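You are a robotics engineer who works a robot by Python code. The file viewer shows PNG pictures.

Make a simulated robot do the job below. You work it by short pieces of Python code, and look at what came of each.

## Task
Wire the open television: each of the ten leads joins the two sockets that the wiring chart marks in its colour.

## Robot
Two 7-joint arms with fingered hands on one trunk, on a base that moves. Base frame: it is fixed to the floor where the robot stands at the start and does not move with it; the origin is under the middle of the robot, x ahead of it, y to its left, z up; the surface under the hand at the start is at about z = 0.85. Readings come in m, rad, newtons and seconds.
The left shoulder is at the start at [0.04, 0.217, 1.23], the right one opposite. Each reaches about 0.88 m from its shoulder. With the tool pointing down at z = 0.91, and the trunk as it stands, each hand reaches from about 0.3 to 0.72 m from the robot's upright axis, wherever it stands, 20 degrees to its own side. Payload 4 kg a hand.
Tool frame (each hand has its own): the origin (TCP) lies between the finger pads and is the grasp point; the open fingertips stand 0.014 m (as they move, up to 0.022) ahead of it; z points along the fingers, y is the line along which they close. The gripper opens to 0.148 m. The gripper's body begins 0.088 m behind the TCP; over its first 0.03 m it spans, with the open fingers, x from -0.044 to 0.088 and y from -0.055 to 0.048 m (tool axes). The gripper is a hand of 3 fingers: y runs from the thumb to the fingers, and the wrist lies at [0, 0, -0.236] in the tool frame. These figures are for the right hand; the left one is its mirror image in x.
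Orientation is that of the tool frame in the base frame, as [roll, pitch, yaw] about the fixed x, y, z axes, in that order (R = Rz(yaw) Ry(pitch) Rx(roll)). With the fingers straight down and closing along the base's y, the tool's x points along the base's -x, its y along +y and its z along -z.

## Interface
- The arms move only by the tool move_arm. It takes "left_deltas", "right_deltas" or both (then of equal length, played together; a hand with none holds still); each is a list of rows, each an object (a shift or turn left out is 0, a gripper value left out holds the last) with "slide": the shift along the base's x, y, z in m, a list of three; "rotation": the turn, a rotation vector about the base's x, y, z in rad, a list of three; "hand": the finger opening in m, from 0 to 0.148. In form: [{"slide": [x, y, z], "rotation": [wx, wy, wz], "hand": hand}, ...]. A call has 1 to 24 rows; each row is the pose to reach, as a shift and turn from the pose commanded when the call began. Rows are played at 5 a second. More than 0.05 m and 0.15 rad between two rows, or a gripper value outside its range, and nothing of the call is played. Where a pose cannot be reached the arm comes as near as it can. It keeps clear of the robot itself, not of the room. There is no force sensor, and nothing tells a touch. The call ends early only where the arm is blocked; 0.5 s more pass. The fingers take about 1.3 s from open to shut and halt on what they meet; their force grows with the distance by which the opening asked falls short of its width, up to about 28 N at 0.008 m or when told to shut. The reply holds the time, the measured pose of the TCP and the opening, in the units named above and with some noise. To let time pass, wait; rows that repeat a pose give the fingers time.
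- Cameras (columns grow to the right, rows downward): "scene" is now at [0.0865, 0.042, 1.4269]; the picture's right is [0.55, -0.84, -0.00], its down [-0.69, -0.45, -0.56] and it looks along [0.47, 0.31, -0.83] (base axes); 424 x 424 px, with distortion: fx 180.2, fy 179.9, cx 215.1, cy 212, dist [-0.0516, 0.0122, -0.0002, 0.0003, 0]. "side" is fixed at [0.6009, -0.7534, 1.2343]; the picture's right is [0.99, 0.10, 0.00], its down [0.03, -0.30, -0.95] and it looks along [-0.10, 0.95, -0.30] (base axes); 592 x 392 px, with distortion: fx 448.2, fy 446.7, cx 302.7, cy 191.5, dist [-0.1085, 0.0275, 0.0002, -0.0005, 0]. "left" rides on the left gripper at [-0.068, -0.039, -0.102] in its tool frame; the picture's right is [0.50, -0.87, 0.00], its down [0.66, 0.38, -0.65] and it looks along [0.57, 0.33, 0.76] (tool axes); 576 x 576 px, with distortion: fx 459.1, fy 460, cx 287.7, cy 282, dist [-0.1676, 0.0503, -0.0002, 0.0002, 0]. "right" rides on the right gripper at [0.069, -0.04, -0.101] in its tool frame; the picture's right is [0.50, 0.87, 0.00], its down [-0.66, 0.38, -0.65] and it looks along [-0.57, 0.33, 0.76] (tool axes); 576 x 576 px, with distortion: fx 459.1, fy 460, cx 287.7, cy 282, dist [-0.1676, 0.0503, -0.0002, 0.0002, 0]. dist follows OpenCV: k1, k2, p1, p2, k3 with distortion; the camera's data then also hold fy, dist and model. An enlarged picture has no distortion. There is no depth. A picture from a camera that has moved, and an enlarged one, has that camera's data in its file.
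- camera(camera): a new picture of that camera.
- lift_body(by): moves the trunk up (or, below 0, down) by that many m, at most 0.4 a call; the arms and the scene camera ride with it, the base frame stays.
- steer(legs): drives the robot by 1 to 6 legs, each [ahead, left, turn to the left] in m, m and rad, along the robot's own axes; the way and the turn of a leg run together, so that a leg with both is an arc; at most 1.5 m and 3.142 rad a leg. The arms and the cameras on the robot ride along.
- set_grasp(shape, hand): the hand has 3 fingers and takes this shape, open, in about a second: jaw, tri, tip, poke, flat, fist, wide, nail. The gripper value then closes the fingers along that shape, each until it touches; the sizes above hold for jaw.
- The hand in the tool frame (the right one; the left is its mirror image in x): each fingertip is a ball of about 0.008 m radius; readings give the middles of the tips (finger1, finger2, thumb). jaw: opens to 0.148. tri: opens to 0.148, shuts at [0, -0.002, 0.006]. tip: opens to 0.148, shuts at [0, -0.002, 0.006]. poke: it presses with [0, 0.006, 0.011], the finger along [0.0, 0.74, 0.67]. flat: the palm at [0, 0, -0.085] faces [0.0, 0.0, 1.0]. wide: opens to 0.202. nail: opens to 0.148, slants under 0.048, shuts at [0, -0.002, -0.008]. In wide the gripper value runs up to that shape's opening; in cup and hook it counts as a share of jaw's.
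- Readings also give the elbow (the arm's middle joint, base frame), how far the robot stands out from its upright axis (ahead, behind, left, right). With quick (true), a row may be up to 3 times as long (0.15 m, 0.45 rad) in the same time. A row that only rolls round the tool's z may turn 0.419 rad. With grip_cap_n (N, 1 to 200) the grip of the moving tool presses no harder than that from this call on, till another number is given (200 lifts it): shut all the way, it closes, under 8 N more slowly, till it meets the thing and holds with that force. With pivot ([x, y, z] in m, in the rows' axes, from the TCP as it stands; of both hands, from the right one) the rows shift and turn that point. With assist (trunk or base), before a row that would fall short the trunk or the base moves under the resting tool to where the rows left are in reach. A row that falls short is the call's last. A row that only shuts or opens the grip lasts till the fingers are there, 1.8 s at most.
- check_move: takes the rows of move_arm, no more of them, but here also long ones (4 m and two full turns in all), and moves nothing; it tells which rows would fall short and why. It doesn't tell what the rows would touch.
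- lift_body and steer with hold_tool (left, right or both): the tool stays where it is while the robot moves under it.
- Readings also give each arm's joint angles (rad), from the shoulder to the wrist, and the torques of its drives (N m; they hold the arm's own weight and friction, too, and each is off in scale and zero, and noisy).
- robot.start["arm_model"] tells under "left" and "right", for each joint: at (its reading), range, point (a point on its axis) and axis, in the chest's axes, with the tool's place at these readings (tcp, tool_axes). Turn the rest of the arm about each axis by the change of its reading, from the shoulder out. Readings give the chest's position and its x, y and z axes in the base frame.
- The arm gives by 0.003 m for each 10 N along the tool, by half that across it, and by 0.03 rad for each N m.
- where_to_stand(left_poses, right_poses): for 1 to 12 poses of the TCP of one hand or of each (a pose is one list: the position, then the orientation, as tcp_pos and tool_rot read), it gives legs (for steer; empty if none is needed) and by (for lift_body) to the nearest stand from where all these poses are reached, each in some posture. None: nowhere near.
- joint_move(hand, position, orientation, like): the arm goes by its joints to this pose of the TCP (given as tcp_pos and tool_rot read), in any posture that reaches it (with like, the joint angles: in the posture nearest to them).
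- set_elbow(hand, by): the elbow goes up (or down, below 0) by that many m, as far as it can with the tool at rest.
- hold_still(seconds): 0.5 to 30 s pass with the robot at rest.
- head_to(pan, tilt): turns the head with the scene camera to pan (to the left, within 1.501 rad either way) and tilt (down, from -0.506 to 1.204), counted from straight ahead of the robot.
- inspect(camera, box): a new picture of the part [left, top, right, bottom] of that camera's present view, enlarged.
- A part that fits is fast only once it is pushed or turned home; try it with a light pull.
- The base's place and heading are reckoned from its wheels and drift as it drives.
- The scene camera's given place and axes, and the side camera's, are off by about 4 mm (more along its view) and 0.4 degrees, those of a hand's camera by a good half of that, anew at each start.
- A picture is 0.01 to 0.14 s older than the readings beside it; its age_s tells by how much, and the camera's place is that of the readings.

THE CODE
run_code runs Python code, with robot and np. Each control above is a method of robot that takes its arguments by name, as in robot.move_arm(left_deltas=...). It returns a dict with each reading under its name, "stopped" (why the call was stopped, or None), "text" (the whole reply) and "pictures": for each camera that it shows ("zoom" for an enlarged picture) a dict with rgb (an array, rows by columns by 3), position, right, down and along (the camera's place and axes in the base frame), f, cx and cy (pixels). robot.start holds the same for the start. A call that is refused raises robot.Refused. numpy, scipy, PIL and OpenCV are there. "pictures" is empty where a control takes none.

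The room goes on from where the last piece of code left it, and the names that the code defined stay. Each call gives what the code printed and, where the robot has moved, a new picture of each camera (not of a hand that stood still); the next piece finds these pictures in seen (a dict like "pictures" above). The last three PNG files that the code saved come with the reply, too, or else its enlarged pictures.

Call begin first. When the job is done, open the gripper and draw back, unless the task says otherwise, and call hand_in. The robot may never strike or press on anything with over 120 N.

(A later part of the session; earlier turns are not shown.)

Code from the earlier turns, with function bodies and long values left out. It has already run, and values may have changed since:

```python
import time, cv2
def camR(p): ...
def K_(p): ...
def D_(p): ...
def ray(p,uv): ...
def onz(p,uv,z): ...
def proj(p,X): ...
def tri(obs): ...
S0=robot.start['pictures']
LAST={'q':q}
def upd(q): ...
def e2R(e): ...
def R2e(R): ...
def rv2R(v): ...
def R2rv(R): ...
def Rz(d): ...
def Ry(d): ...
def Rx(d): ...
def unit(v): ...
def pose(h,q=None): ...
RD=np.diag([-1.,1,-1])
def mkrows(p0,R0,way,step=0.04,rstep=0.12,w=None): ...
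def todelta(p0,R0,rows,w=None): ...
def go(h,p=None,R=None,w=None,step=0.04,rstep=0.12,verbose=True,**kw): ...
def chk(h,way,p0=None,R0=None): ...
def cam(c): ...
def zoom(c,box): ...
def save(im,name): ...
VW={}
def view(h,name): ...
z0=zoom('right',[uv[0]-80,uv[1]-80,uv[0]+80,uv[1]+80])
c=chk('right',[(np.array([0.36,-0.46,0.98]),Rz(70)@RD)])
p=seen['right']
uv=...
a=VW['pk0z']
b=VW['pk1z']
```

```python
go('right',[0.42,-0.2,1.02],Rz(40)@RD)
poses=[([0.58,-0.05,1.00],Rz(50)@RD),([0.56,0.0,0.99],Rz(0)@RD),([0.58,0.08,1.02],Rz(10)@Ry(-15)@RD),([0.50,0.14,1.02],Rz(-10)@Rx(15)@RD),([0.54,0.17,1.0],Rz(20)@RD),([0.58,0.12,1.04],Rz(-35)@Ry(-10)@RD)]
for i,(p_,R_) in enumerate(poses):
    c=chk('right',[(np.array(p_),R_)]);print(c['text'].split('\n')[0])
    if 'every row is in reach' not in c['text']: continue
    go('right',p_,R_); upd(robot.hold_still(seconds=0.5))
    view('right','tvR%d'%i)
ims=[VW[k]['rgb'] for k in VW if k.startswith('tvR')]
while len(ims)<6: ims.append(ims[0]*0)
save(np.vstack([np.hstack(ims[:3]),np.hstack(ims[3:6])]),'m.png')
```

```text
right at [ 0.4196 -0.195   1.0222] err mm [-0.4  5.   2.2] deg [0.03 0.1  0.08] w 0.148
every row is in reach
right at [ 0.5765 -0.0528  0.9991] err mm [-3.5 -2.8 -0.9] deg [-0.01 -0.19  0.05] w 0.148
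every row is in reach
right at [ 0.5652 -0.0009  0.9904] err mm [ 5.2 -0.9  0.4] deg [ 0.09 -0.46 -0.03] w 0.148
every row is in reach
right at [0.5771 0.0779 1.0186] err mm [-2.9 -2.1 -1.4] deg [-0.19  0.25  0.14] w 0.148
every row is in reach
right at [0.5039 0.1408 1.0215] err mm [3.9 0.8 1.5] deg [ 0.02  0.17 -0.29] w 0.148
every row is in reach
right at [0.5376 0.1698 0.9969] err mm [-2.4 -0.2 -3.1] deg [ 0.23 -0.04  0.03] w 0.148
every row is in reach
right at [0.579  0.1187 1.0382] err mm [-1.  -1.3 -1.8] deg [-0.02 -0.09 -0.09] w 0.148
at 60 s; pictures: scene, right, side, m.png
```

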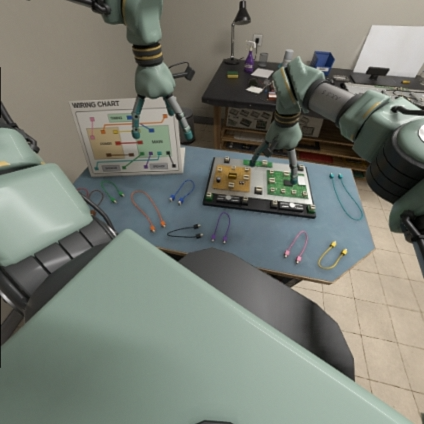

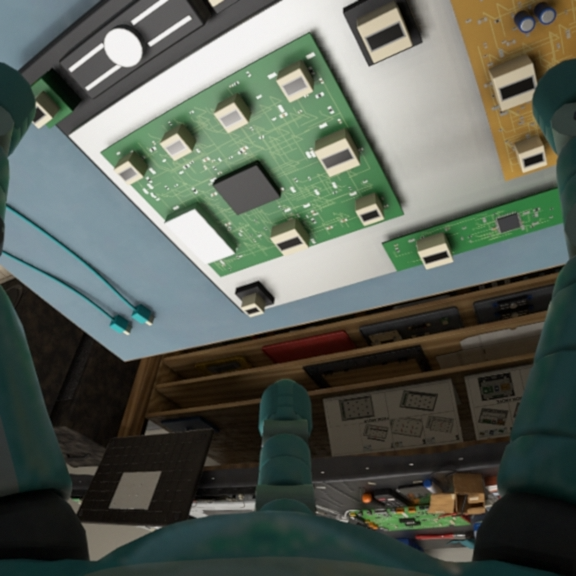

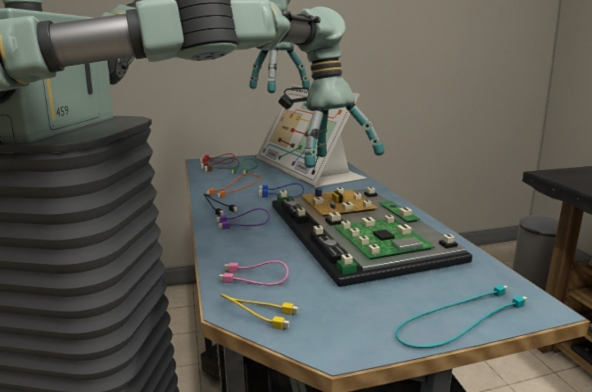

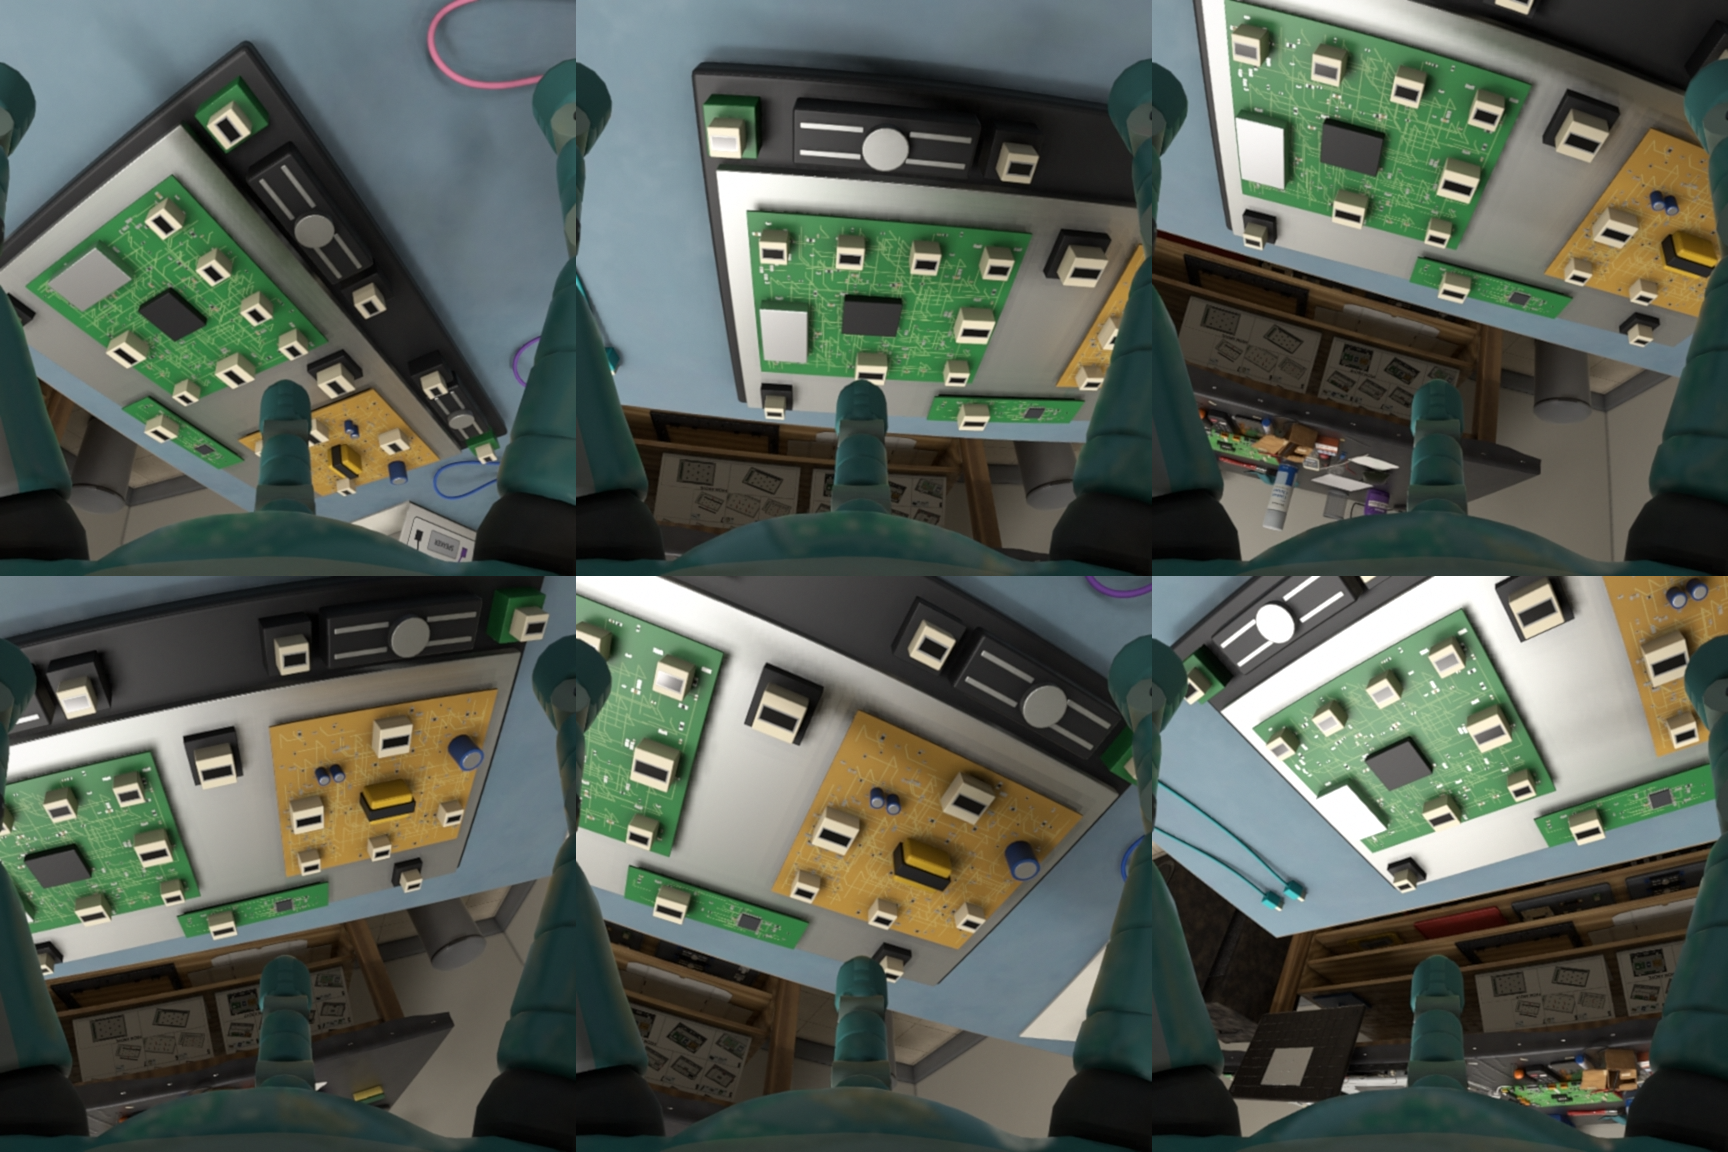

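```python
go('right',[0.45,-0.25,1.08],RD)
print(LAST['q']['text'].split('left joints allow')[-1][:80])
poses=[([0.50,0.33,1.03],Rz(-100)@RD),([0.52,0.25,1.0],Rz(-130)@RD),([0.55,0.22,1.02],Rz(-160)@RD),([0.56,0.10,1.02],Rz(-140)@RD),([0.56,0.14,1.02],Rz(-170)@Ry(0)@RD),([0.58,0.25,1.04],Ry(-15)@Rz(-150)@RD),([0.55,0.2,1.02],Rx(15)@Rz(-130)@RD)]
for i,(p_,R_) in enumerate(poses):
    c=chk('left',[(np.array(p_),R_)]);print(c['text'])
```

```text
right at [ 0.4507 -0.2498  1.0823] err mm [0.7 0.2 2.3] deg [-0.09  0.23 -0.32] w 0.148
clock: 62.3
left_tcp_pos: [0.4127, 0.4246, 1.1482]
left_tool_rot: [-3.14, -0.003
left hand would fall short: row 1 (row 1: joint 7 at its end (1 is at the shoulder); short by 0.007 m and 0.052 rad; another posture of the arm reaches the last pose; with assist the robot looks for a place from which the rows are in reach)
left fingertips at the last pose, as now bent (base frame): [[0.527, 0.253, 1.026], [0.552, 0.393, 1.025], [0.419, 0.344, 1.025]]
left hand would fall short: row 1 (row 1: joint 7 at its end (1 is at the shoulder); short by 0.05 m and 0.436 rad; another posture of the arm reaches the last pose; with assist the robot looks for a place from which the rows are in reach)
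left fingertips at the last pose, as now bent (base frame): [[0.505, 0.169, 0.996], [0.597, 0.278, 0.995], [0.457, 0.303, 0.995]]
left hand would fall short: row 1 (row 1: joint 7 at its end (1 is at the shoulder); short by 0.107 m and 1.065 rad; another posture of the arm reaches the last pose; with assist the robot looks for a place from which the rows are in reach)
left fingertips at the last pose, as now bent (base frame): [[0.497, 0.157, 1.016], [0.63, 0.206, 1.015], [0.521, 0.297, 1.015]]
left hand would fall short: row 1 (row 1: joint 1, 2 at its end (1 is at the shoulder); short by 0.1 m and 0.646 rad; another posture of the arm reaches the last pose; with assist the robot looks for a place from which the rows are in reach)
left fingertips at the last pose, as now bent (base frame): [[0.531, 0.023, 1.016], [0.64, 0.114, 1.015], [0.507, 0.163, 1.015]]
left hand would fall short: row 1 (row 1: joint 7 at its end (1 is at the shoulder); short by 0.132 m and 1.152 rad; another posture of the arm reaches the last pose; with assist the robot looks for a place from which the rows are in reach)
left fingertips at the last pose, as now bent (base frame): [[0.497, 0.088, 1.016], [0.636, 0.112, 1.015], [0.545, 0.221, 1.015]]
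left hand would fall short: row 1 (row 1: joint 7 at its end (1 is at the shoulder); short by 0.066 m and 0.646 rad; another posture of the arm reaches the last pose; with assist the robot looks for a place from which the rows are in reach)
left fingertips at the last pose, as now bent (base frame): [[0.541, 0.179, 1.025], [0.66, 0.25, 1.057], [0.541, 0.321, 1.025]]
left hand would fall short: row 1 (row 1: joint 1, 2, 7 at its end (1 is at the shoulder); short by 0.065 m and 0.489 rad; another posture of the arm reaches the last pose; with assist the robot looks for a place from which the rows are in reach)
left fingertips at the last pose, as now bent (base frame): [[0.535, 0.124, 0.995], [0.627, 0.229, 1.023], [0.487, 0.253, 1.029]]
at 62 s; pictures: scene, right, side
```

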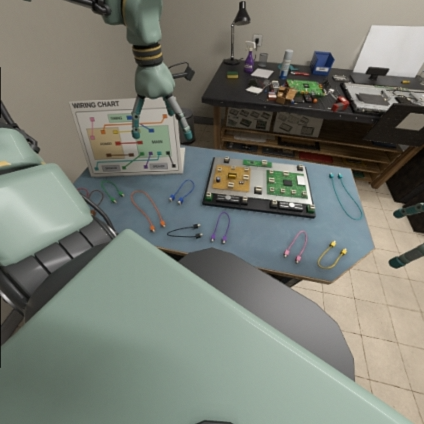

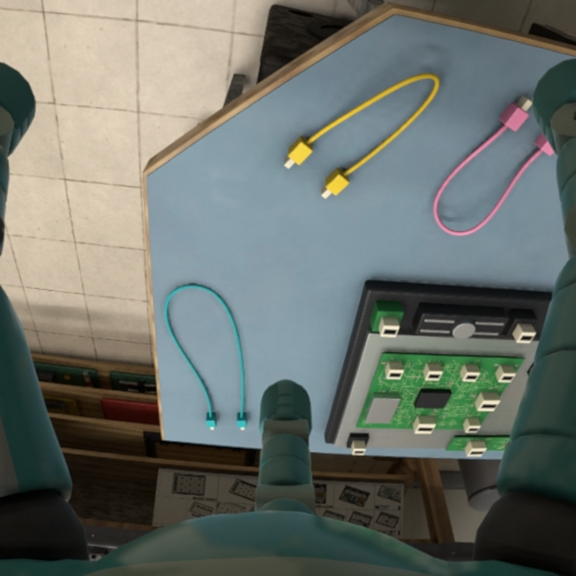

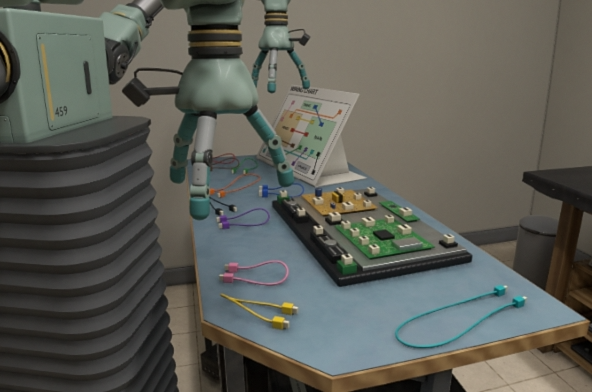

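```python
AM=robot.start['arm_model']
def fk_chest(h,qj,full=False):
    m=AM[h];T=np.eye(4);pts=[];axs=[]
    for a,pt,ax,qq in zip(m['at'],m['point'],m['axis'],qj):
        pt=np.array(pt);ax=unit(ax)
        pts.append(T[:3,:3]@pt+T[:3,3]);axs.append(T[:3,:3]@ax)
        Rj=rv2R(ax*(qq-a));Tj=np.eye(4);Tj[:3,:3]=Rj;Tj[:3,3]=pt-Rj@pt;T=T@Tj
    Rt=np.array(m['tool_axes']).T;U,_,Vt=np.linalg.svd(Rt);Rt=U@Vt
    p=T[:3,:3]@np.array(m['tcp'])+T[:3,3];R=T[:3,:3]@Rt
    return (p,R,np.array(pts),np.array(axs)) if full else (p,R)
def chest(q=None):
    q=q or LAST['q'];Rc=np.array(q['chest axes']).T;U,_,Vt=np.linalg.svd(Rc);return np.array(q['chest position']),U@Vt
def fk(h,qj,ch=None,full=False):
    pc,Rc=ch or chest();p,R,pts,axs=fk_chest(h,qj,True)
    return (pc+Rc@p,Rc@R,pc+pts@Rc.T,axs@Rc.T) if full else (pc+Rc@p,Rc@R)
def joints(h): return np.array(LAST['q'][h+'_joint angles'])
for h in('left','right'):
    p_,R_=fk(h,joints(h));print(h,p_-pose(h)[0],np.degrees(R2rv(R_@pose(h)[1].T)))
def ik(h,p,R,q0,ch=None,it=60,margin=0.06):
    rg=np.array(AM[h]['range']);lo=rg[:,0]+margin;hi=rg[:,1]-margin
    qj=np.clip(np.array(q0,float),lo,hi);ch=ch or chest()
    for i in range(it):
        p1,R1,pts,axs=fk(h,qj,ch,True)
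        e=np.r_[p-p1,0.3*R2rv(R@R1.T)]
        if np.linalg.norm(e)<2e-4: return qj,True
        J=np.vstack([np.cross(axs,p1-pts).T,0.3*axs.T])
        free=np.ones(7,bool)
        for k in range(3):
            Jf=J*free;dq=Jf.T@np.linalg.solve(Jf@Jf.T+1e-4*np.eye(6),e)
            bad=((qj<=lo)&(dq<0))|((qj>=hi)&(dq>0))
            if not (bad&free).any():break
            free&=~bad
        s=np.abs(dq).max()
        if s>0.3:dq*=0.3/s
        qj=np.clip(qj+dq,lo,hi)
    return qj,False
def gopath(h,way,w=None,step=0.04,rstep=0.12,verbose=True,**kw):
    p0,R0=pose(h)
    rows=mkrows(p0,R0,way,step,rstep);p,R=rows[-1]
    while rows:
        ch,rows=rows[:20],rows[20:]
        q=upd(robot.move_arm(**{h+'_deltas':todelta(p0,R0,ch,w)},**kw))
        if q['stopped']:
            print('STOPPED',q['stopped']);break
        p0,R0=ch[-1]
    p1,R1=pose(h)
    if verbose: print(h,'at',p1,'err mm',((p1-p)*1000).round(1),'deg',np.degrees(R2rv(R1@R.T)).round(2),'w',q[h+'_width'])
    return q
way=[(np.array([0.44,0.36,1.12]),Rz(60)@RD),(np.array([0.48,0.33,1.05]),Rz(130)@RD)]
print(chk('left',way)['text'])
gopath('left',way)
view('left','tvL0')
poses=[([0.54,0.30,1.0],Rz(160)@RD),([0.53,0.22,1.0],Rz(200)@RD),([0.56,0.12,1.02],Rz(175)@RD),([0.58,0.18,1.04],Ry(-15)@Rz(150)@RD),([0.52,0.22,1.02],Rx(15)@Rz(190)@RD)]
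for i,(p_,R_) in enumerate(poses):
    c=chk('left',[(np.array(p_),R_)]);print(c['text'].split('\n')[0])
    if 'every row is in reach' not in c['text']: continue
    go('left',p_,R_); upd(robot.hold_still(seconds=0.5))
    view('left','tvL%d'%(i+1))
ims=[VW[k]['rgb'] for k in VW if k.startswith('tvL')]
while len(ims)<6: ims.append(ims[0]*0)
save(np.vstack([np.hstack(ims[:3]),np.hstack(ims[3:6])]),'m.png')
VW['chart']=zoom('scene',[65,90,195,185]);save(cv2.resize(VW['chart']['rgb'],None,fx=2,fy=2,interpolation=cv2.INTER_CUBIC),'chart.png')
```

```text
left [-0.0048 -0.0018  0.0041] [ 0.0951 -0.3192 -0.0558]
right [-0.0045 -0.0012  0.0005] [ 0.226  -0.0592  0.1013]
every row is in reach
left fingertips at the last pose, as now bent (base frame): [[0.402, 0.358, 1.046], [0.494, 0.249, 1.045], [0.542, 0.383, 1.045]]
left at [0.4781 0.3284 1.0522] err mm [-1.9 -1.6  2.2] deg [ 0.15  0.54 -0.42] w 0.147
every row is in reach
left at [0.5411 0.3015 0.9993] err mm [ 1.1  1.5 -0.7] deg [0.11 0.02 0.12] w 0.147
every row is in reach
left at [0.5311 0.2223 0.9994] err mm [ 1.1  2.3 -0.6] deg [ 0.54 -0.05  0.28] w 0.147
left hand would fall short: row 1 (row 1: joint 1, 2 at its end (1 is at the shoulder); short by 0.105 m and 0.436 rad; another posture of the arm reaches the last pose; with assist the robot looks for a place from which the rows are in reach)
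left hand would fall short: row 1 (row 1: joint 1, 2 at its end (1 is at the shoulder); short by 0.06 m and 0.716 rad; another posture of the arm reaches the last pose; with assist the robot looks for a place from which the rows are in reach)
left hand would fall short: row 1 (row 1: joint 1, 2 at its end (1 is at the shoulder); short by 0.022 m and 0.297 rad; another posture of the arm reaches the last pose; with assist the robot looks for a place from which the rows are in reach)
at 72 s; pictures: scene, left, side, m.png, chart.png
```

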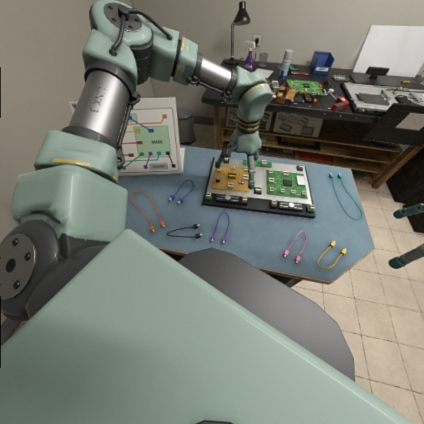

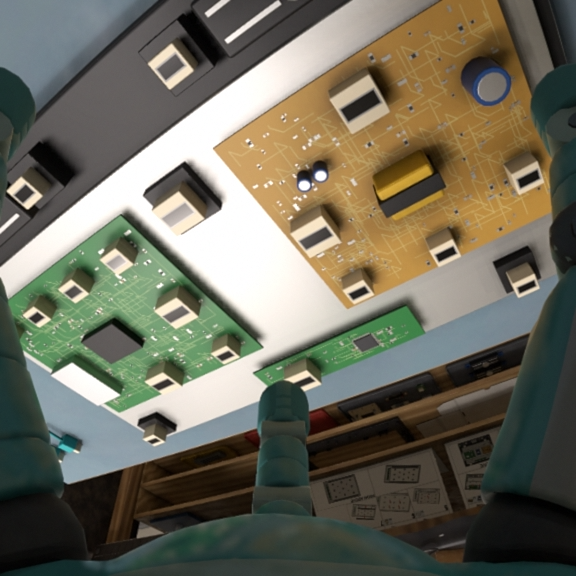

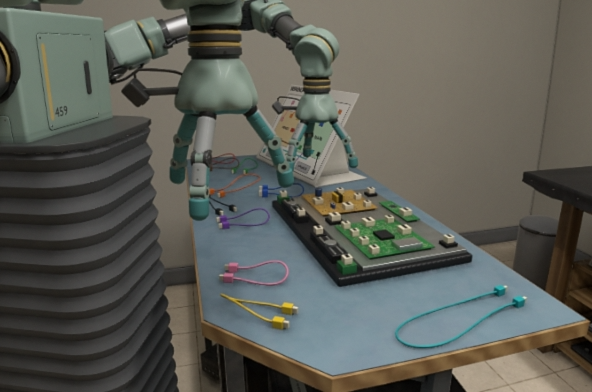

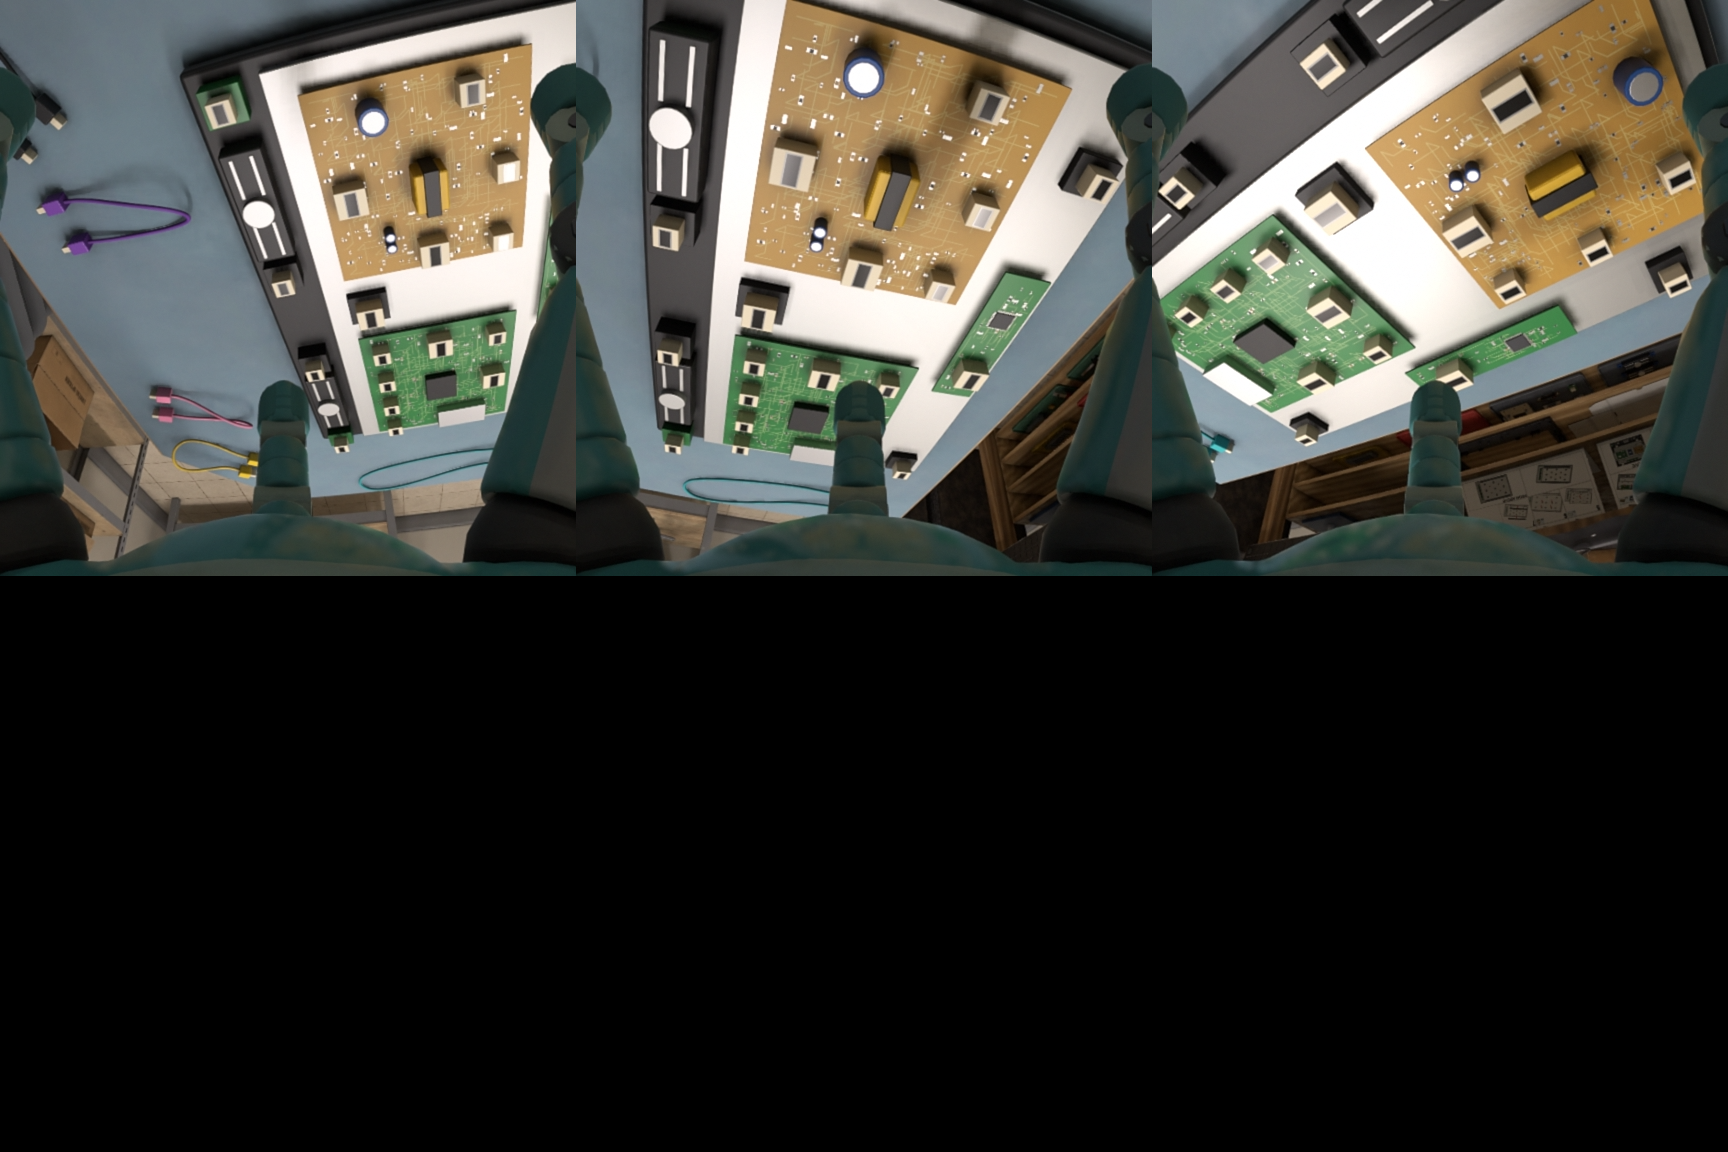

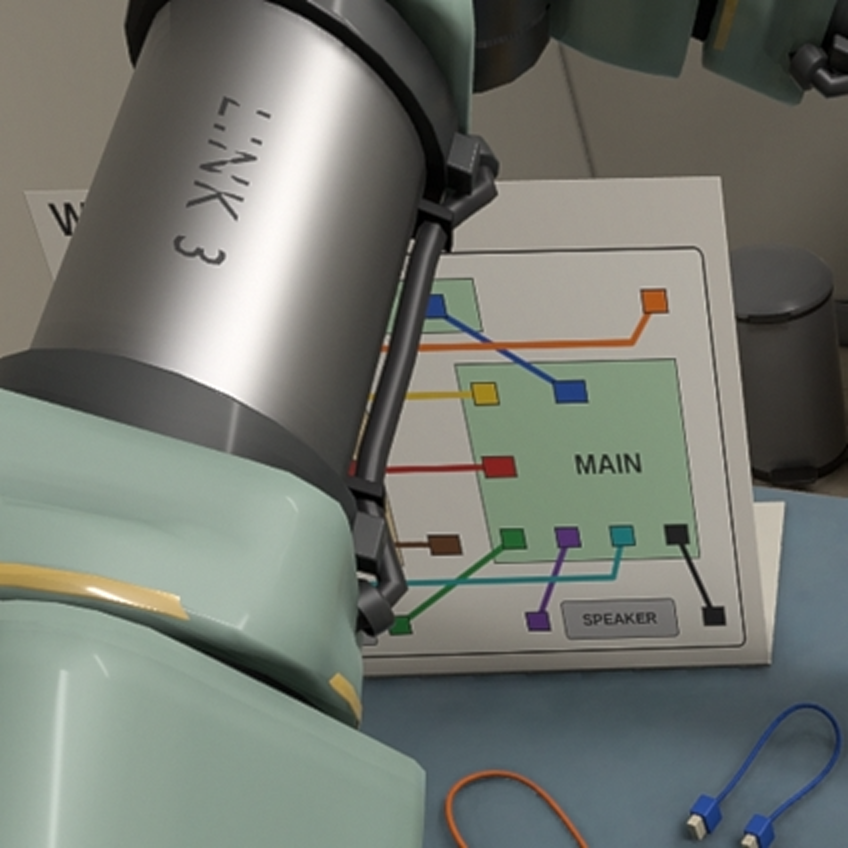

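```python
init={'tvR1':dict(blackB=(151,139),purpleB=(441,164),blackA=(197,249),tealA=(274,255),purpleA=(349,261),greenA=(421,268),brownB=(506,269),redB=(399,328),yellowB=(380,376),blueB=(295,370),orangeB=(198,409),blueA=(397,421)),
'tvR3':dict(tealB=(530,50),greenB=(291,81),brownA=(393,164),redA=(307,241),yellowA=(309,289),orangeA=(380,276),pinkA=(451,240),pinkB=(411,306))}
SK={}
for v,d in init.items():
    for n,uv in d.items(): SK[n]=onz(VW[v],uv,0.888)
d=SK['greenA']-SK['blackA'];ang=np.degrees(np.arctan2(d[1],d[0]))-90;print(ang)
def rect(p,c,ex,ey,size=(0.03,0.03),res=1e-4,interp=cv2.INTER_CUBIC):
    nx,ny=int(round(size[0]/res)),int(round(size[1]/res))
    gx,gy=np.meshgrid((np.arange(nx)-(nx-1)/2)*res,(np.arange(ny)-(ny-1)/2)*res)
    X=c+gx[...,None]*ex+gy[...,None]*ey
    C=(X-p['position'])@np.linalg.inv(camR(p)).T
    x=C[...,0]/C[...,2];y=C[...,1]/C[...,2];r2=x*x+y*y;k=D_(p)
    f=1+k[0]*r2+k[1]*r2*r2
    xd=x*f+2*k[2]*x*y+k[3]*(r2+2*x*x);yd=y*f+k[2]*(r2+2*y*y)+2*k[3]*x*y
    u=p['f']*xd+p['cx'];v=p.get('fy',p['f'])*yd+p['cy']
    bad=(C[...,2]<=0.01)|(r2>2.5);u[bad]=-9;v[bad]=-9
    return cv2.remap(p['rgb'],u.astype('f4'),v.astype('f4'),interp)
def tvax(a): return Rz(a)@np.array([0,-1.,0]), Rz(a)@np.array([-1.,0,0])
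ex,ey=tvax(ang)
VW['tvR6']=dict(S0['right'],h='right');VW['tvL3']=dict(seen['left'],h='left')
names=list(SK);views=[k for k in VW if k.startswith('tv')]
M=np.vstack([np.hstack([rect(VW[v],SK[n],ex,ey,res=4e-4) for n in names]) for v in views])
save(M,'m.png');print(views,names)
```

```text
24.055167463264
['tvR0', 'tvR1', 'tvR2', 'tvR3', 'tvR4', 'tvR5', 'tvL0', 'tvL1', 'tvL2', 'tvR6', 'tvL3'] ['blackB', 'purpleB', 'blackA', 'tealA', 'purpleA', 'greenA', 'brownB', 'redB', 'yellowB', 'blueB', 'orangeB', 'blueA', 'tealB', 'greenB', 'brownA', 'redA', 'yellowA', 'orangeA', 'pinkA', 'pinkB']
at 72 s; pictures: m.png
```

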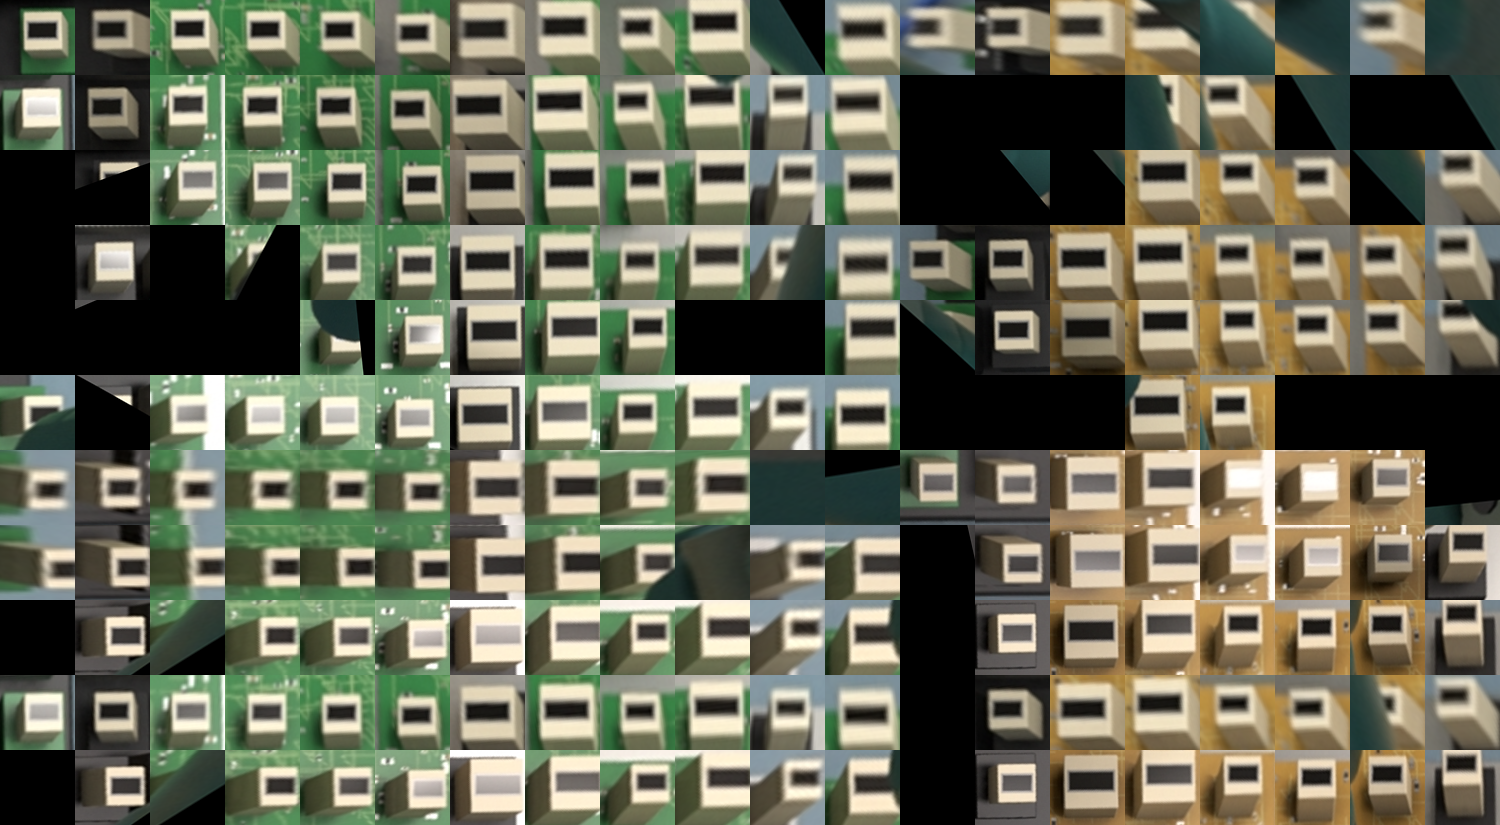

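```python
from scipy.optimize import least_squares
def slotsize(n):
    if n[:-1] in('red','brown'): return 0.0185,0.0075
    if n[:-1]=='blue': return 0.0195,0.0068
    return 0.012,0.0068
def slot_match(p,c,n,ex,ey,search=0.008,res=1.25e-4):
    sw,sh=slotsize(n);bw,bh=sw+0.0036,sh+0.0056
    nx,ny=int(bw/res)//2*2+1,int(bh/res)//2*2+1
    gx,gy=np.meshgrid((np.arange(nx)-(nx-1)/2)*res,(np.arange(ny)-(ny-1)/2)*res)
    T=1.0-((abs(gx)<sw/2)&(abs(gy)<sh/2));T=cv2.GaussianBlur(T.astype('f4'),(0,0),0.0005/res)
    m=int(search/res)
    im=rect(p,c,ex,ey,((nx+2*m)*res,(ny+2*m)*res),res).astype('f4')
    g=im[...,0]*1.6-im[...,2]*0.6
    cc=cv2.matchTemplate(g,T,cv2.TM_CCOEFF_NORMED)
    _,mx,_,loc=cv2.minMaxLoc(cc)
    X=c+(loc[0]-m)*res*ex+(loc[1]-m)*res*ey
    if im[loc[1]:loc[1]+ny,loc[0]:loc[0]+nx].sum(2).min()==0 and (im.sum(2)==0).mean()>0.1: mx=0
    return mx,proj(p,X),X
HE={'left':np.zeros(6),'right':np.zeros(6)}
def corr(p,x):
    Rc=camR(p);U,_,Vt=np.linalg.svd(Rc);Rc=U@Vt
    R2=Rc@rv2R(x[3:6]);o=dict(p);o['position']=p['position']+Rc@x[:3];o['right'],o['down'],o['along']=R2.T
    return o
def ba(views,SK,HE,PV,search,thr=0.85):
    obs=[]
    for v in views:
        p=corr(corr(VW[v],HE[VW[v]['h']]),PV.get(v,np.zeros(6)))
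        for n in names:
            mx,uv,X=slot_match(p,SK[n],n,ex,ey,search)
            if mx>thr: obs.append((v,n,uv))
    x0=np.r_[np.concatenate([SK[n] for n in names]),HE['left'],HE['right'],np.concatenate([PV.get(v,np.zeros(6)) for v in views])]
    def un(x):
        return {n:x[3*i:3*i+3] for i,n in enumerate(names)},{'left':x[60:66],'right':x[66:72]},{v:x[72+6*i:78+6*i] for i,v in enumerate(views)}
    byv={v:[(n,uv) for vv,n,uv in obs if vv==v] for v in views}
    def f(x):
        S,H,P=un(x);r=[]
        for v in views:
            if not byv[v]: continue
            p=corr(corr(VW[v],H[VW[v]['h']]),P[v])
            r.append(((proj(p,np.array([S[n] for n,_ in byv[v]]))-np.array([u for _,u in byv[v]]))/0.3).ravel())
        for h in H:r.append(H[h]/np.r_[[0.003]*3,[0.005]*3])
        for v in P:r.append(P[v]/np.r_[[0.0004]*3,[0.0012]*3])
        return np.concatenate(r)
    s=least_squares(f,x0,loss='soft_l1',x_scale=1e-3)
    rr=f(s.x)[:2*len(obs)]*0.3
    print(len(obs),'rms px',np.sqrt(np.mean(rr**2)),'med',np.median(abs(rr)))
    return un(s.x)
PV={}
SK,HE,PV=ba(views,SK,HE,PV,0.011)
d=SK['greenA']-SK['blackA'];ang=np.degrees(np.arctan2(d[1],d[0]))-90;ex,ey=tvax(ang)
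SK,HE,PV=ba(views,SK,HE,PV,0.003)
print(ang,HE)
for v in PV:print(v,(PV[v]*1000).round(2))
for n in names:print(n,SK[n],(Rz(-ang)@SK[n]).round(4))
```

```text
152 rms px 0.1321998265642443 med 0.06248707137976339
140 rms px 0.15646314429561686 med 0.05776118982657863
24.671748421778474 {'left': array([ 0.0009,  0.0026, -0.0003, -0.0031,  0.0038, -0.0014]), 'right': array([ 0.0009,  0.0049,  0.001 , -0.0018,  0.0003,  0.0015])}
tvR0 [ 0.05  0.66 -0.12 -0.54  0.58 -0.92]
tvR1 [-0.29 -0.51  0.09  1.2   0.08 -0.07]
tvR2 [ 1.03 -0.19 -0.72  0.35  0.43  0.79]
tvR3 [-0.1   0.66  0.05 -1.3  -0.27 -0.26]
tvR4 [-0.05 -0.94 -0.78  1.1   0.06  0.71]
tvR5 [-0.43  0.1   0.87 -0.05 -0.51  0.46]
tvL0 [-0.15  0.04 -0.34 -0.23  0.76 -1.49]
tvL1 [-0.03 -0.65 -0.19  0.85  1.18 -0.6 ]
tvL2 [ 0.11  0.16  0.28 -0.31 -0.83  0.85]
tvR6 [ 0.37  0.12  0.62 -0.81 -0.32 -0.63]
tvL3 [ 0.08  0.2   0.23 -0.33 -0.74  0.86]
blackB [ 0.6056 -0.0509  0.897 ] [ 0.5291 -0.299   0.897 ]
purpleB [0.5474 0.0758 0.8966] [ 0.5291 -0.1596  0.8966]
blackA [ 0.6538 -0.0057  0.897 ] [ 0.5917 -0.2781  0.897 ]
tealA [0.6365 0.0324 0.8967] [ 0.5919 -0.2363  0.8967]
purpleA [0.619  0.0703 0.8967] [ 0.5918 -0.1945  0.8967]
greenA [0.6015 0.1083 0.8968] [ 0.5918 -0.1527  0.8968]
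brownB [0.5766 0.1549 0.897 ] [ 0.5886 -0.0999  0.897 ]
redB [0.6486 0.1299 0.8969] [ 0.6436 -0.1527  0.8969]
yellowB [0.6939 0.1508 0.8968] [ 0.6935 -0.1526  0.8968]
blueB [0.7198 0.0942 0.8969] [ 0.6934 -0.2149  0.8969]
orangeB [0.8002 0.055  0.897 ] [ 0.7501 -0.284   0.897 ]
blueA [0.7336 0.1992 0.8972] [ 0.7497 -0.1252  0.8972]
tealB [0.4433 0.3017 0.8971] [0.5288 0.0891 0.8971]
greenB [0.5016 0.1752 0.8967] [ 0.529  -0.0501  0.8967]
brownA [0.5336 0.2555 0.8974] [0.5915 0.0094 0.8974]
redA [0.6043 0.2257 0.8972] [ 0.6433 -0.0472  0.8972]
yellowA [0.6495 0.2466 0.8972] [ 0.6932 -0.047   0.8972]
orangeA [0.6276 0.299  0.8971] [0.6951 0.0097 0.8971]
pinkA [0.5838 0.3411 0.8974] [0.6729 0.0663 0.8974]
pinkB [0.6627 0.3534 0.8973] [0.7497 0.0445 0.8973]
at 72 s; pictures: none, as the robot has not moved
```

```python
go('right',[0.50,-0.25,1.02],RD)
upd(robot.move_arm(right_deltas=[{'hand':0.014}]))
print(LAST['q']['right_fingertips'],LAST['q']['right_width'])
def zoomat(c,X,half,p=None):
    p=p or cam(c);uv=proj(p,X);H,W=p['rgb'].shape[:2]
    hx=half*(W/H);hy=half
    u=min(max(uv[0],hx),W-hx);v=min(max(uv[1],hy),H-hy)
    return zoom(c,[u-hx,v-hy,u+hx,v+hy])
P=pose('right')[0]
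VW['hand0']=zoomat('side',P+[0,0,0.06],80);VW['hand0']['pose']=pose('right')
go('right',None,Rz(90)@RD)
VW['hand1']=zoomat('side',P+[0,0,0.06],80);VW['hand1']['pose']=pose('right')
def toolgrid(p,h=None,ps=None,plane='xz'):
    P,R=ps
    e1=R[:,0] if plane=='xz' else R[:,1]
    im=rect(p,P+R[:,2]*-0.065,e1,R[:,2],(0.2,0.18),2.5e-4).copy()
    for k in range(-10,11):
        x=int(400+k*40);cv2.line(im,(x,0),(x,720),(255,255,0) if k==0 else (255,255,255),1) if k%2==0 else None
    for k in range(-14,3,2):
        y=int(360+(k*0.01+0.065)/2.5e-4);cv2.line(im,(0,y),(800,y),(255,255,0) if k==0 else (255,255,255),1)
    return im
save(np.hstack([toolgrid(VW['hand0'],ps=VW['hand0']['pose'],plane='xz'),toolgrid(VW['hand1'],ps=VW['hand1']['pose'],plane='yz')]),'m.png')
```

```text
right at [ 0.4989 -0.2458  1.019 ] err mm [-1.1  4.2 -1. ] deg [-0.03 -0.17  0.26] w 0.148
[[0.006, 0.0019, 0.0016], [-0.0061, 0.0021, 0.0016], [0.0002, -0.0086, 0.0027]] 0.0144
right at [ 0.4993 -0.2486  1.0206] err mm [ 0.3 -2.8  1.5] deg [-0.    0.09  0.16] w 0.0134
at 80 s; pictures: scene, right, side, m.png
```

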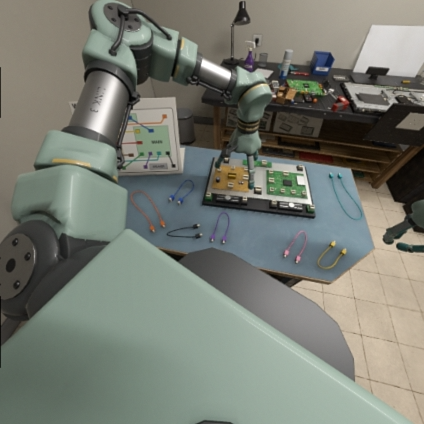

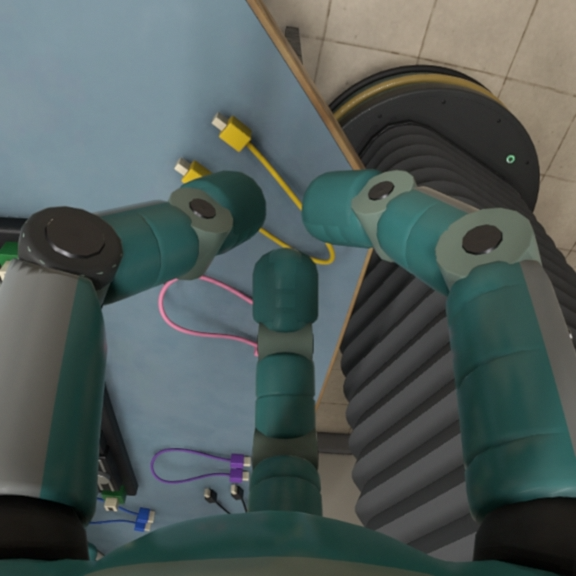

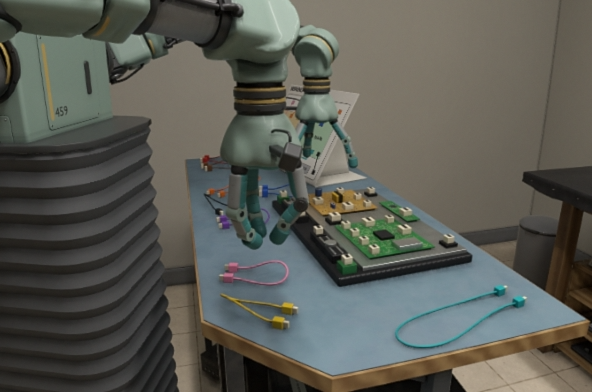

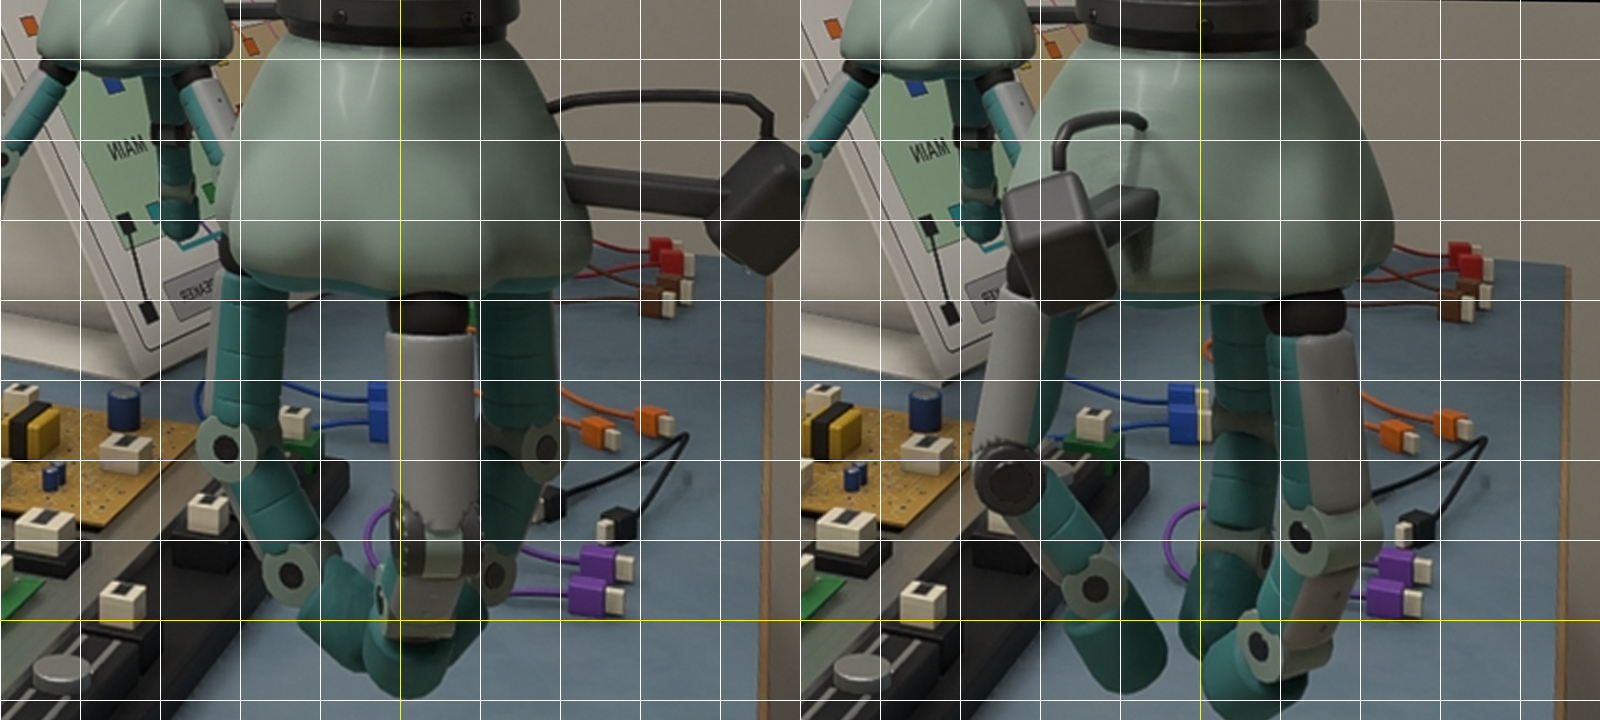

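```python
t0=time.time()
Ps=[cam('right') for i in range(6)]
print(time.time()-t0)
print(np.array([np.r_[p['position'],p['along']] for p in Ps]))
t0=time.time()
for i in range(5):
    q=upd(robot.hold_still(seconds=0.5));print(q['right_tcp_pos'],q['right_tool_rot'],q['right_fingertips'],q['right_width'],q['left_tcp_pos'])
print(time.time()-t0)
print(joints('left'),joints('right'))
sc=seen['scene']
for uv in [(216,150),(222,150),(384,190),(186,143),(400,208),(424,240)]: print(uv,onz(sc,uv,0.0),Rz(-ang)@onz(sc,uv,0.0))
for uv in [(202,100),(300,108),(424,128)]: print(uv,[(Rz(-ang)@onz(sc,uv,z)).round(2) for z in(0.8,0.9)])
print(Rz(-ang)@tri([(sc,(202,100)),(seen['side'],(522,173))])[0])
```

```text
6.834030389785767
[[ 0.5402 -0.3195  1.1203 -0.3298  0.5644 -0.7568]
 [ 0.5402 -0.3195  1.1203 -0.3298  0.5644 -0.7568]
 [ 0.5402 -0.3195  1.1203 -0.3298  0.5644 -0.7568]
 [ 0.5402 -0.3195  1.1203 -0.3298  0.5644 -0.7568]
 [ 0.5402 -0.3195  1.1203 -0.3298  0.5644 -0.7568]
 [ 0.5402 -0.3195  1.1203 -0.3298  0.5644 -0.7568]]
[0.4993, -0.2485, 1.0206] [3.14, 0.0, -1.57] [[0.0117, 0.0072, 0.0064], [-0.0124, 0.0067, 0.0058], [0.0001, -0.0151, 0.0058]] 0.0134 [0.5319, 0.2219, 0.9996]
[0.4993, -0.2486, 1.0206] [3.14, 0.0, -1.57] [[0.0117, 0.0072, 0.0064], [-0.0124, 0.0067, 0.0058], [0.0001, -0.0151, 0.0058]] 0.0134 [0.5319, 0.2219, 0.9996]
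[0.4993, -0.2486, 1.0206] [3.14, 0.0, -1.57] [[0.0117, 0.0072, 0.0064], [-0.0124, 0.0067, 0.0058], [0.0001, -0.0151, 0.0058]] 0.0134 [0.5319, 0.2219, 0.9996]
[0.4993, -0.2486, 1.0207] [3.14, 0.0, -1.57] [[0.0117, 0.0072, 0.0064], [-0.0124, 0.0067, 0.0058], [0.0001, -0.0151, 0.0058]] 0.0134 [0.5319, 0.2219, 0.9996]
[0.4993, -0.2486, 1.0207] [3.14, 0.0, -1.57] [[0.0117, 0.0072, 0.0064], [-0.0124, 0.0067, 0.0058], [0.0001, -0.0151, 0.0058]] 0.0134 [0.5319, 0.2219, 0.9996]
2.112290620803833
[-1.143  2.553  0.899  1.651 -1.609  1.347  2.414] [ 1.861  0.785 -1.904  1.778 -1.909  1.688  0.435]
(216, 150) [1.6892 1.0792 0.    ] [1.9855 0.2756 0.    ]
(222, 150) [ 1.7303  1.016  -0.    ] [ 1.9964  0.201  -0.    ]
(384, 190) [ 2.1337 -0.8025  0.    ] [ 1.6039 -1.6199  0.    ]
(186, 143) [1.5998 1.4893 0.    ] [2.0755 0.6856 0.    ]
(400, 208) [ 1.9546 -0.9663  0.    ] [ 1.3728 -1.694   0.    ]
(424, 240) [ 1.6662 -1.1732  0.    ] [ 1.0244 -1.7616  0.    ]
(202, 100) [array([1.51, 0.31, 0.8 ]), array([1.28, 0.26, 0.9 ])]
(300, 108) [array([ 1.5, -0.4,  0.8]), array([ 1.27, -0.34,  0.9 ])]
(424, 128) [array([ 1.38, -1.2 ,  0.8 ]), array([ 1.18, -1.01,  0.9 ])]
[1.5428 0.319  0.7911]
at 82 s; pictures: scene, side
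```

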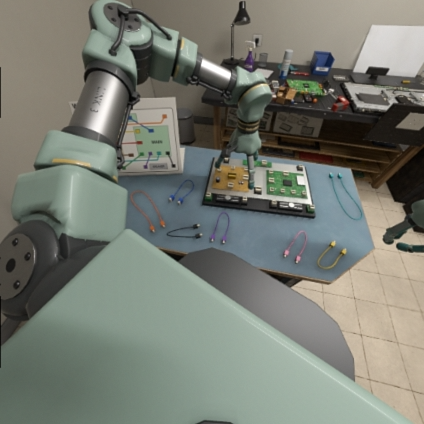

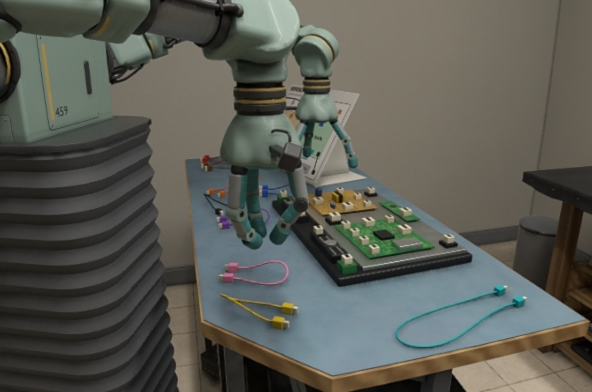

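```python
go('left',[0.46,0.25,1.05],Rz(180)@RD)
q=upd(robot.set_elbow(hand='left',by=-0.25));print(q['stopped'],q['left_elbow'],joints('left'))
def lookpose(h,X,dist,azim,elev,roll):
    # tool pose so that hand camera looks at X from given azimuth/elevation
    Rct=CT[h][1];pct=CT[h][0]
    al=-np.array([np.cos(np.radians(elev))*np.cos(np.radians(azim)),np.cos(np.radians(elev))*np.sin(np.radians(azim)),np.sin(np.radians(elev))])
    up=np.array([0,0,1.]);dn=unit(up-al*(up@al)) if abs(elev)<89.9 else np.array([np.cos(np.radians(azim+180)),np.sin(np.radians(azim+180)),0])
    dn=rv2R(al*np.radians(roll))@dn
    Rc=np.stack([np.cross(dn,al),dn,al],1);R=Rc@Rct.T
    return np.array(X)-al*dist-R@pct,R
CT={}
for h in('left','right'):
    P,R=pose(h,robot.start);p=S0[h];U,_,Vt=np.linalg.svd(R.T@camR(p));CT[h]=(R.T@(p['position']-P),U@Vt);print(h,CT[h])
X=SK['brownA']*0.5+SK['brownB']*0.5
i=4
for az,el,ro in [(150,85,0),(130,35,0),(150,55,35),(170,60,-30),(200,40,0),(110,70,-20)]:
    p_,R_=lookpose('left',X,0.24,az,el,ro)
    c=chk('left',[(p_,R_)]);print(az,el,ro,p_,c['text'][:260])
```

```text
left at [0.4557 0.2495 1.0502] err mm [-4.3 -0.5  0.2] deg [ 0.21  0.11 -0.23] w 0.147
None [0.2815, 0.4679, 1.3339] [-1.114  2.311  1.126  1.95  -1.817  1.648  2.1  ]
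left (array([-0.0699, -0.0416, -0.102 ]), array([[ 0.4998,  0.6561,  0.5655],
       [-0.8661,  0.3799,  0.3248],
       [-0.0017, -0.6521,  0.7581]]))
right (array([ 0.0697, -0.0412, -0.1019]), array([[ 0.4996, -0.6566, -0.565 ],
       [ 0.8662,  0.3783,  0.3264],
       [-0.0006, -0.6525,  0.7578]]))
150 85 0 [0.542  0.2113 1.006 ] left hand would fall short: row 1 (row 1: joint 1, 2 at its end (1 is at the shoulder); short by 0.067 m and 0.384 rad; another posture of the arm reaches the last pose; with assist the robot looks for a place from which the rows are in reach)
left fingertips 
130 35 0 [0.4946 0.2753 0.9561] every row is in reach
left fingertips at the last pose, as now bent (base frame): [[0.419, 0.258, 0.94], [0.55, 0.213, 0.971], [0.527, 0.35, 0.94]]
150 55 35 [0.4981 0.2401 0.9843] left hand would fall short: row 1 (row 1: joint 1, 2 at its end (1 is at the shoulder); short by 0.011 m and 0.07 rad; another posture of the arm reaches the last pose; with assist the robot looks for a place from which the rows are in reach)
left fingertips a
170 60 -30 [0.4975 0.2118 0.9904] every row is in reach
left fingertips at the last pose, as now bent (base frame): [[0.48, 0.135, 1.012], [0.577, 0.228, 0.966], [0.441, 0.267, 0.977]]
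200 40 0 [0.4737 0.1742 0.964 ] left hand would fall short: row 1 (row 1: joint 1, 7 at its end (1 is at the shoulder); short by 0.04 m and 0.297 rad; another posture of the arm reaches the last pose; with assist the robot looks for a place from which the rows are in reach)
left fingertips a
110 70 -20 [0.5382 0.2431 0.9989] left hand would fall short: row 1 (row 1: joint 1, 2 at its end (1 is at the shoulder); short by 0.049 m and 0.262 rad; another posture of the arm reaches the last pose; with assist the robot looks for a place from which the rows are in reach)
left fingertips
at 84 s; pictures: scene, left, side
```

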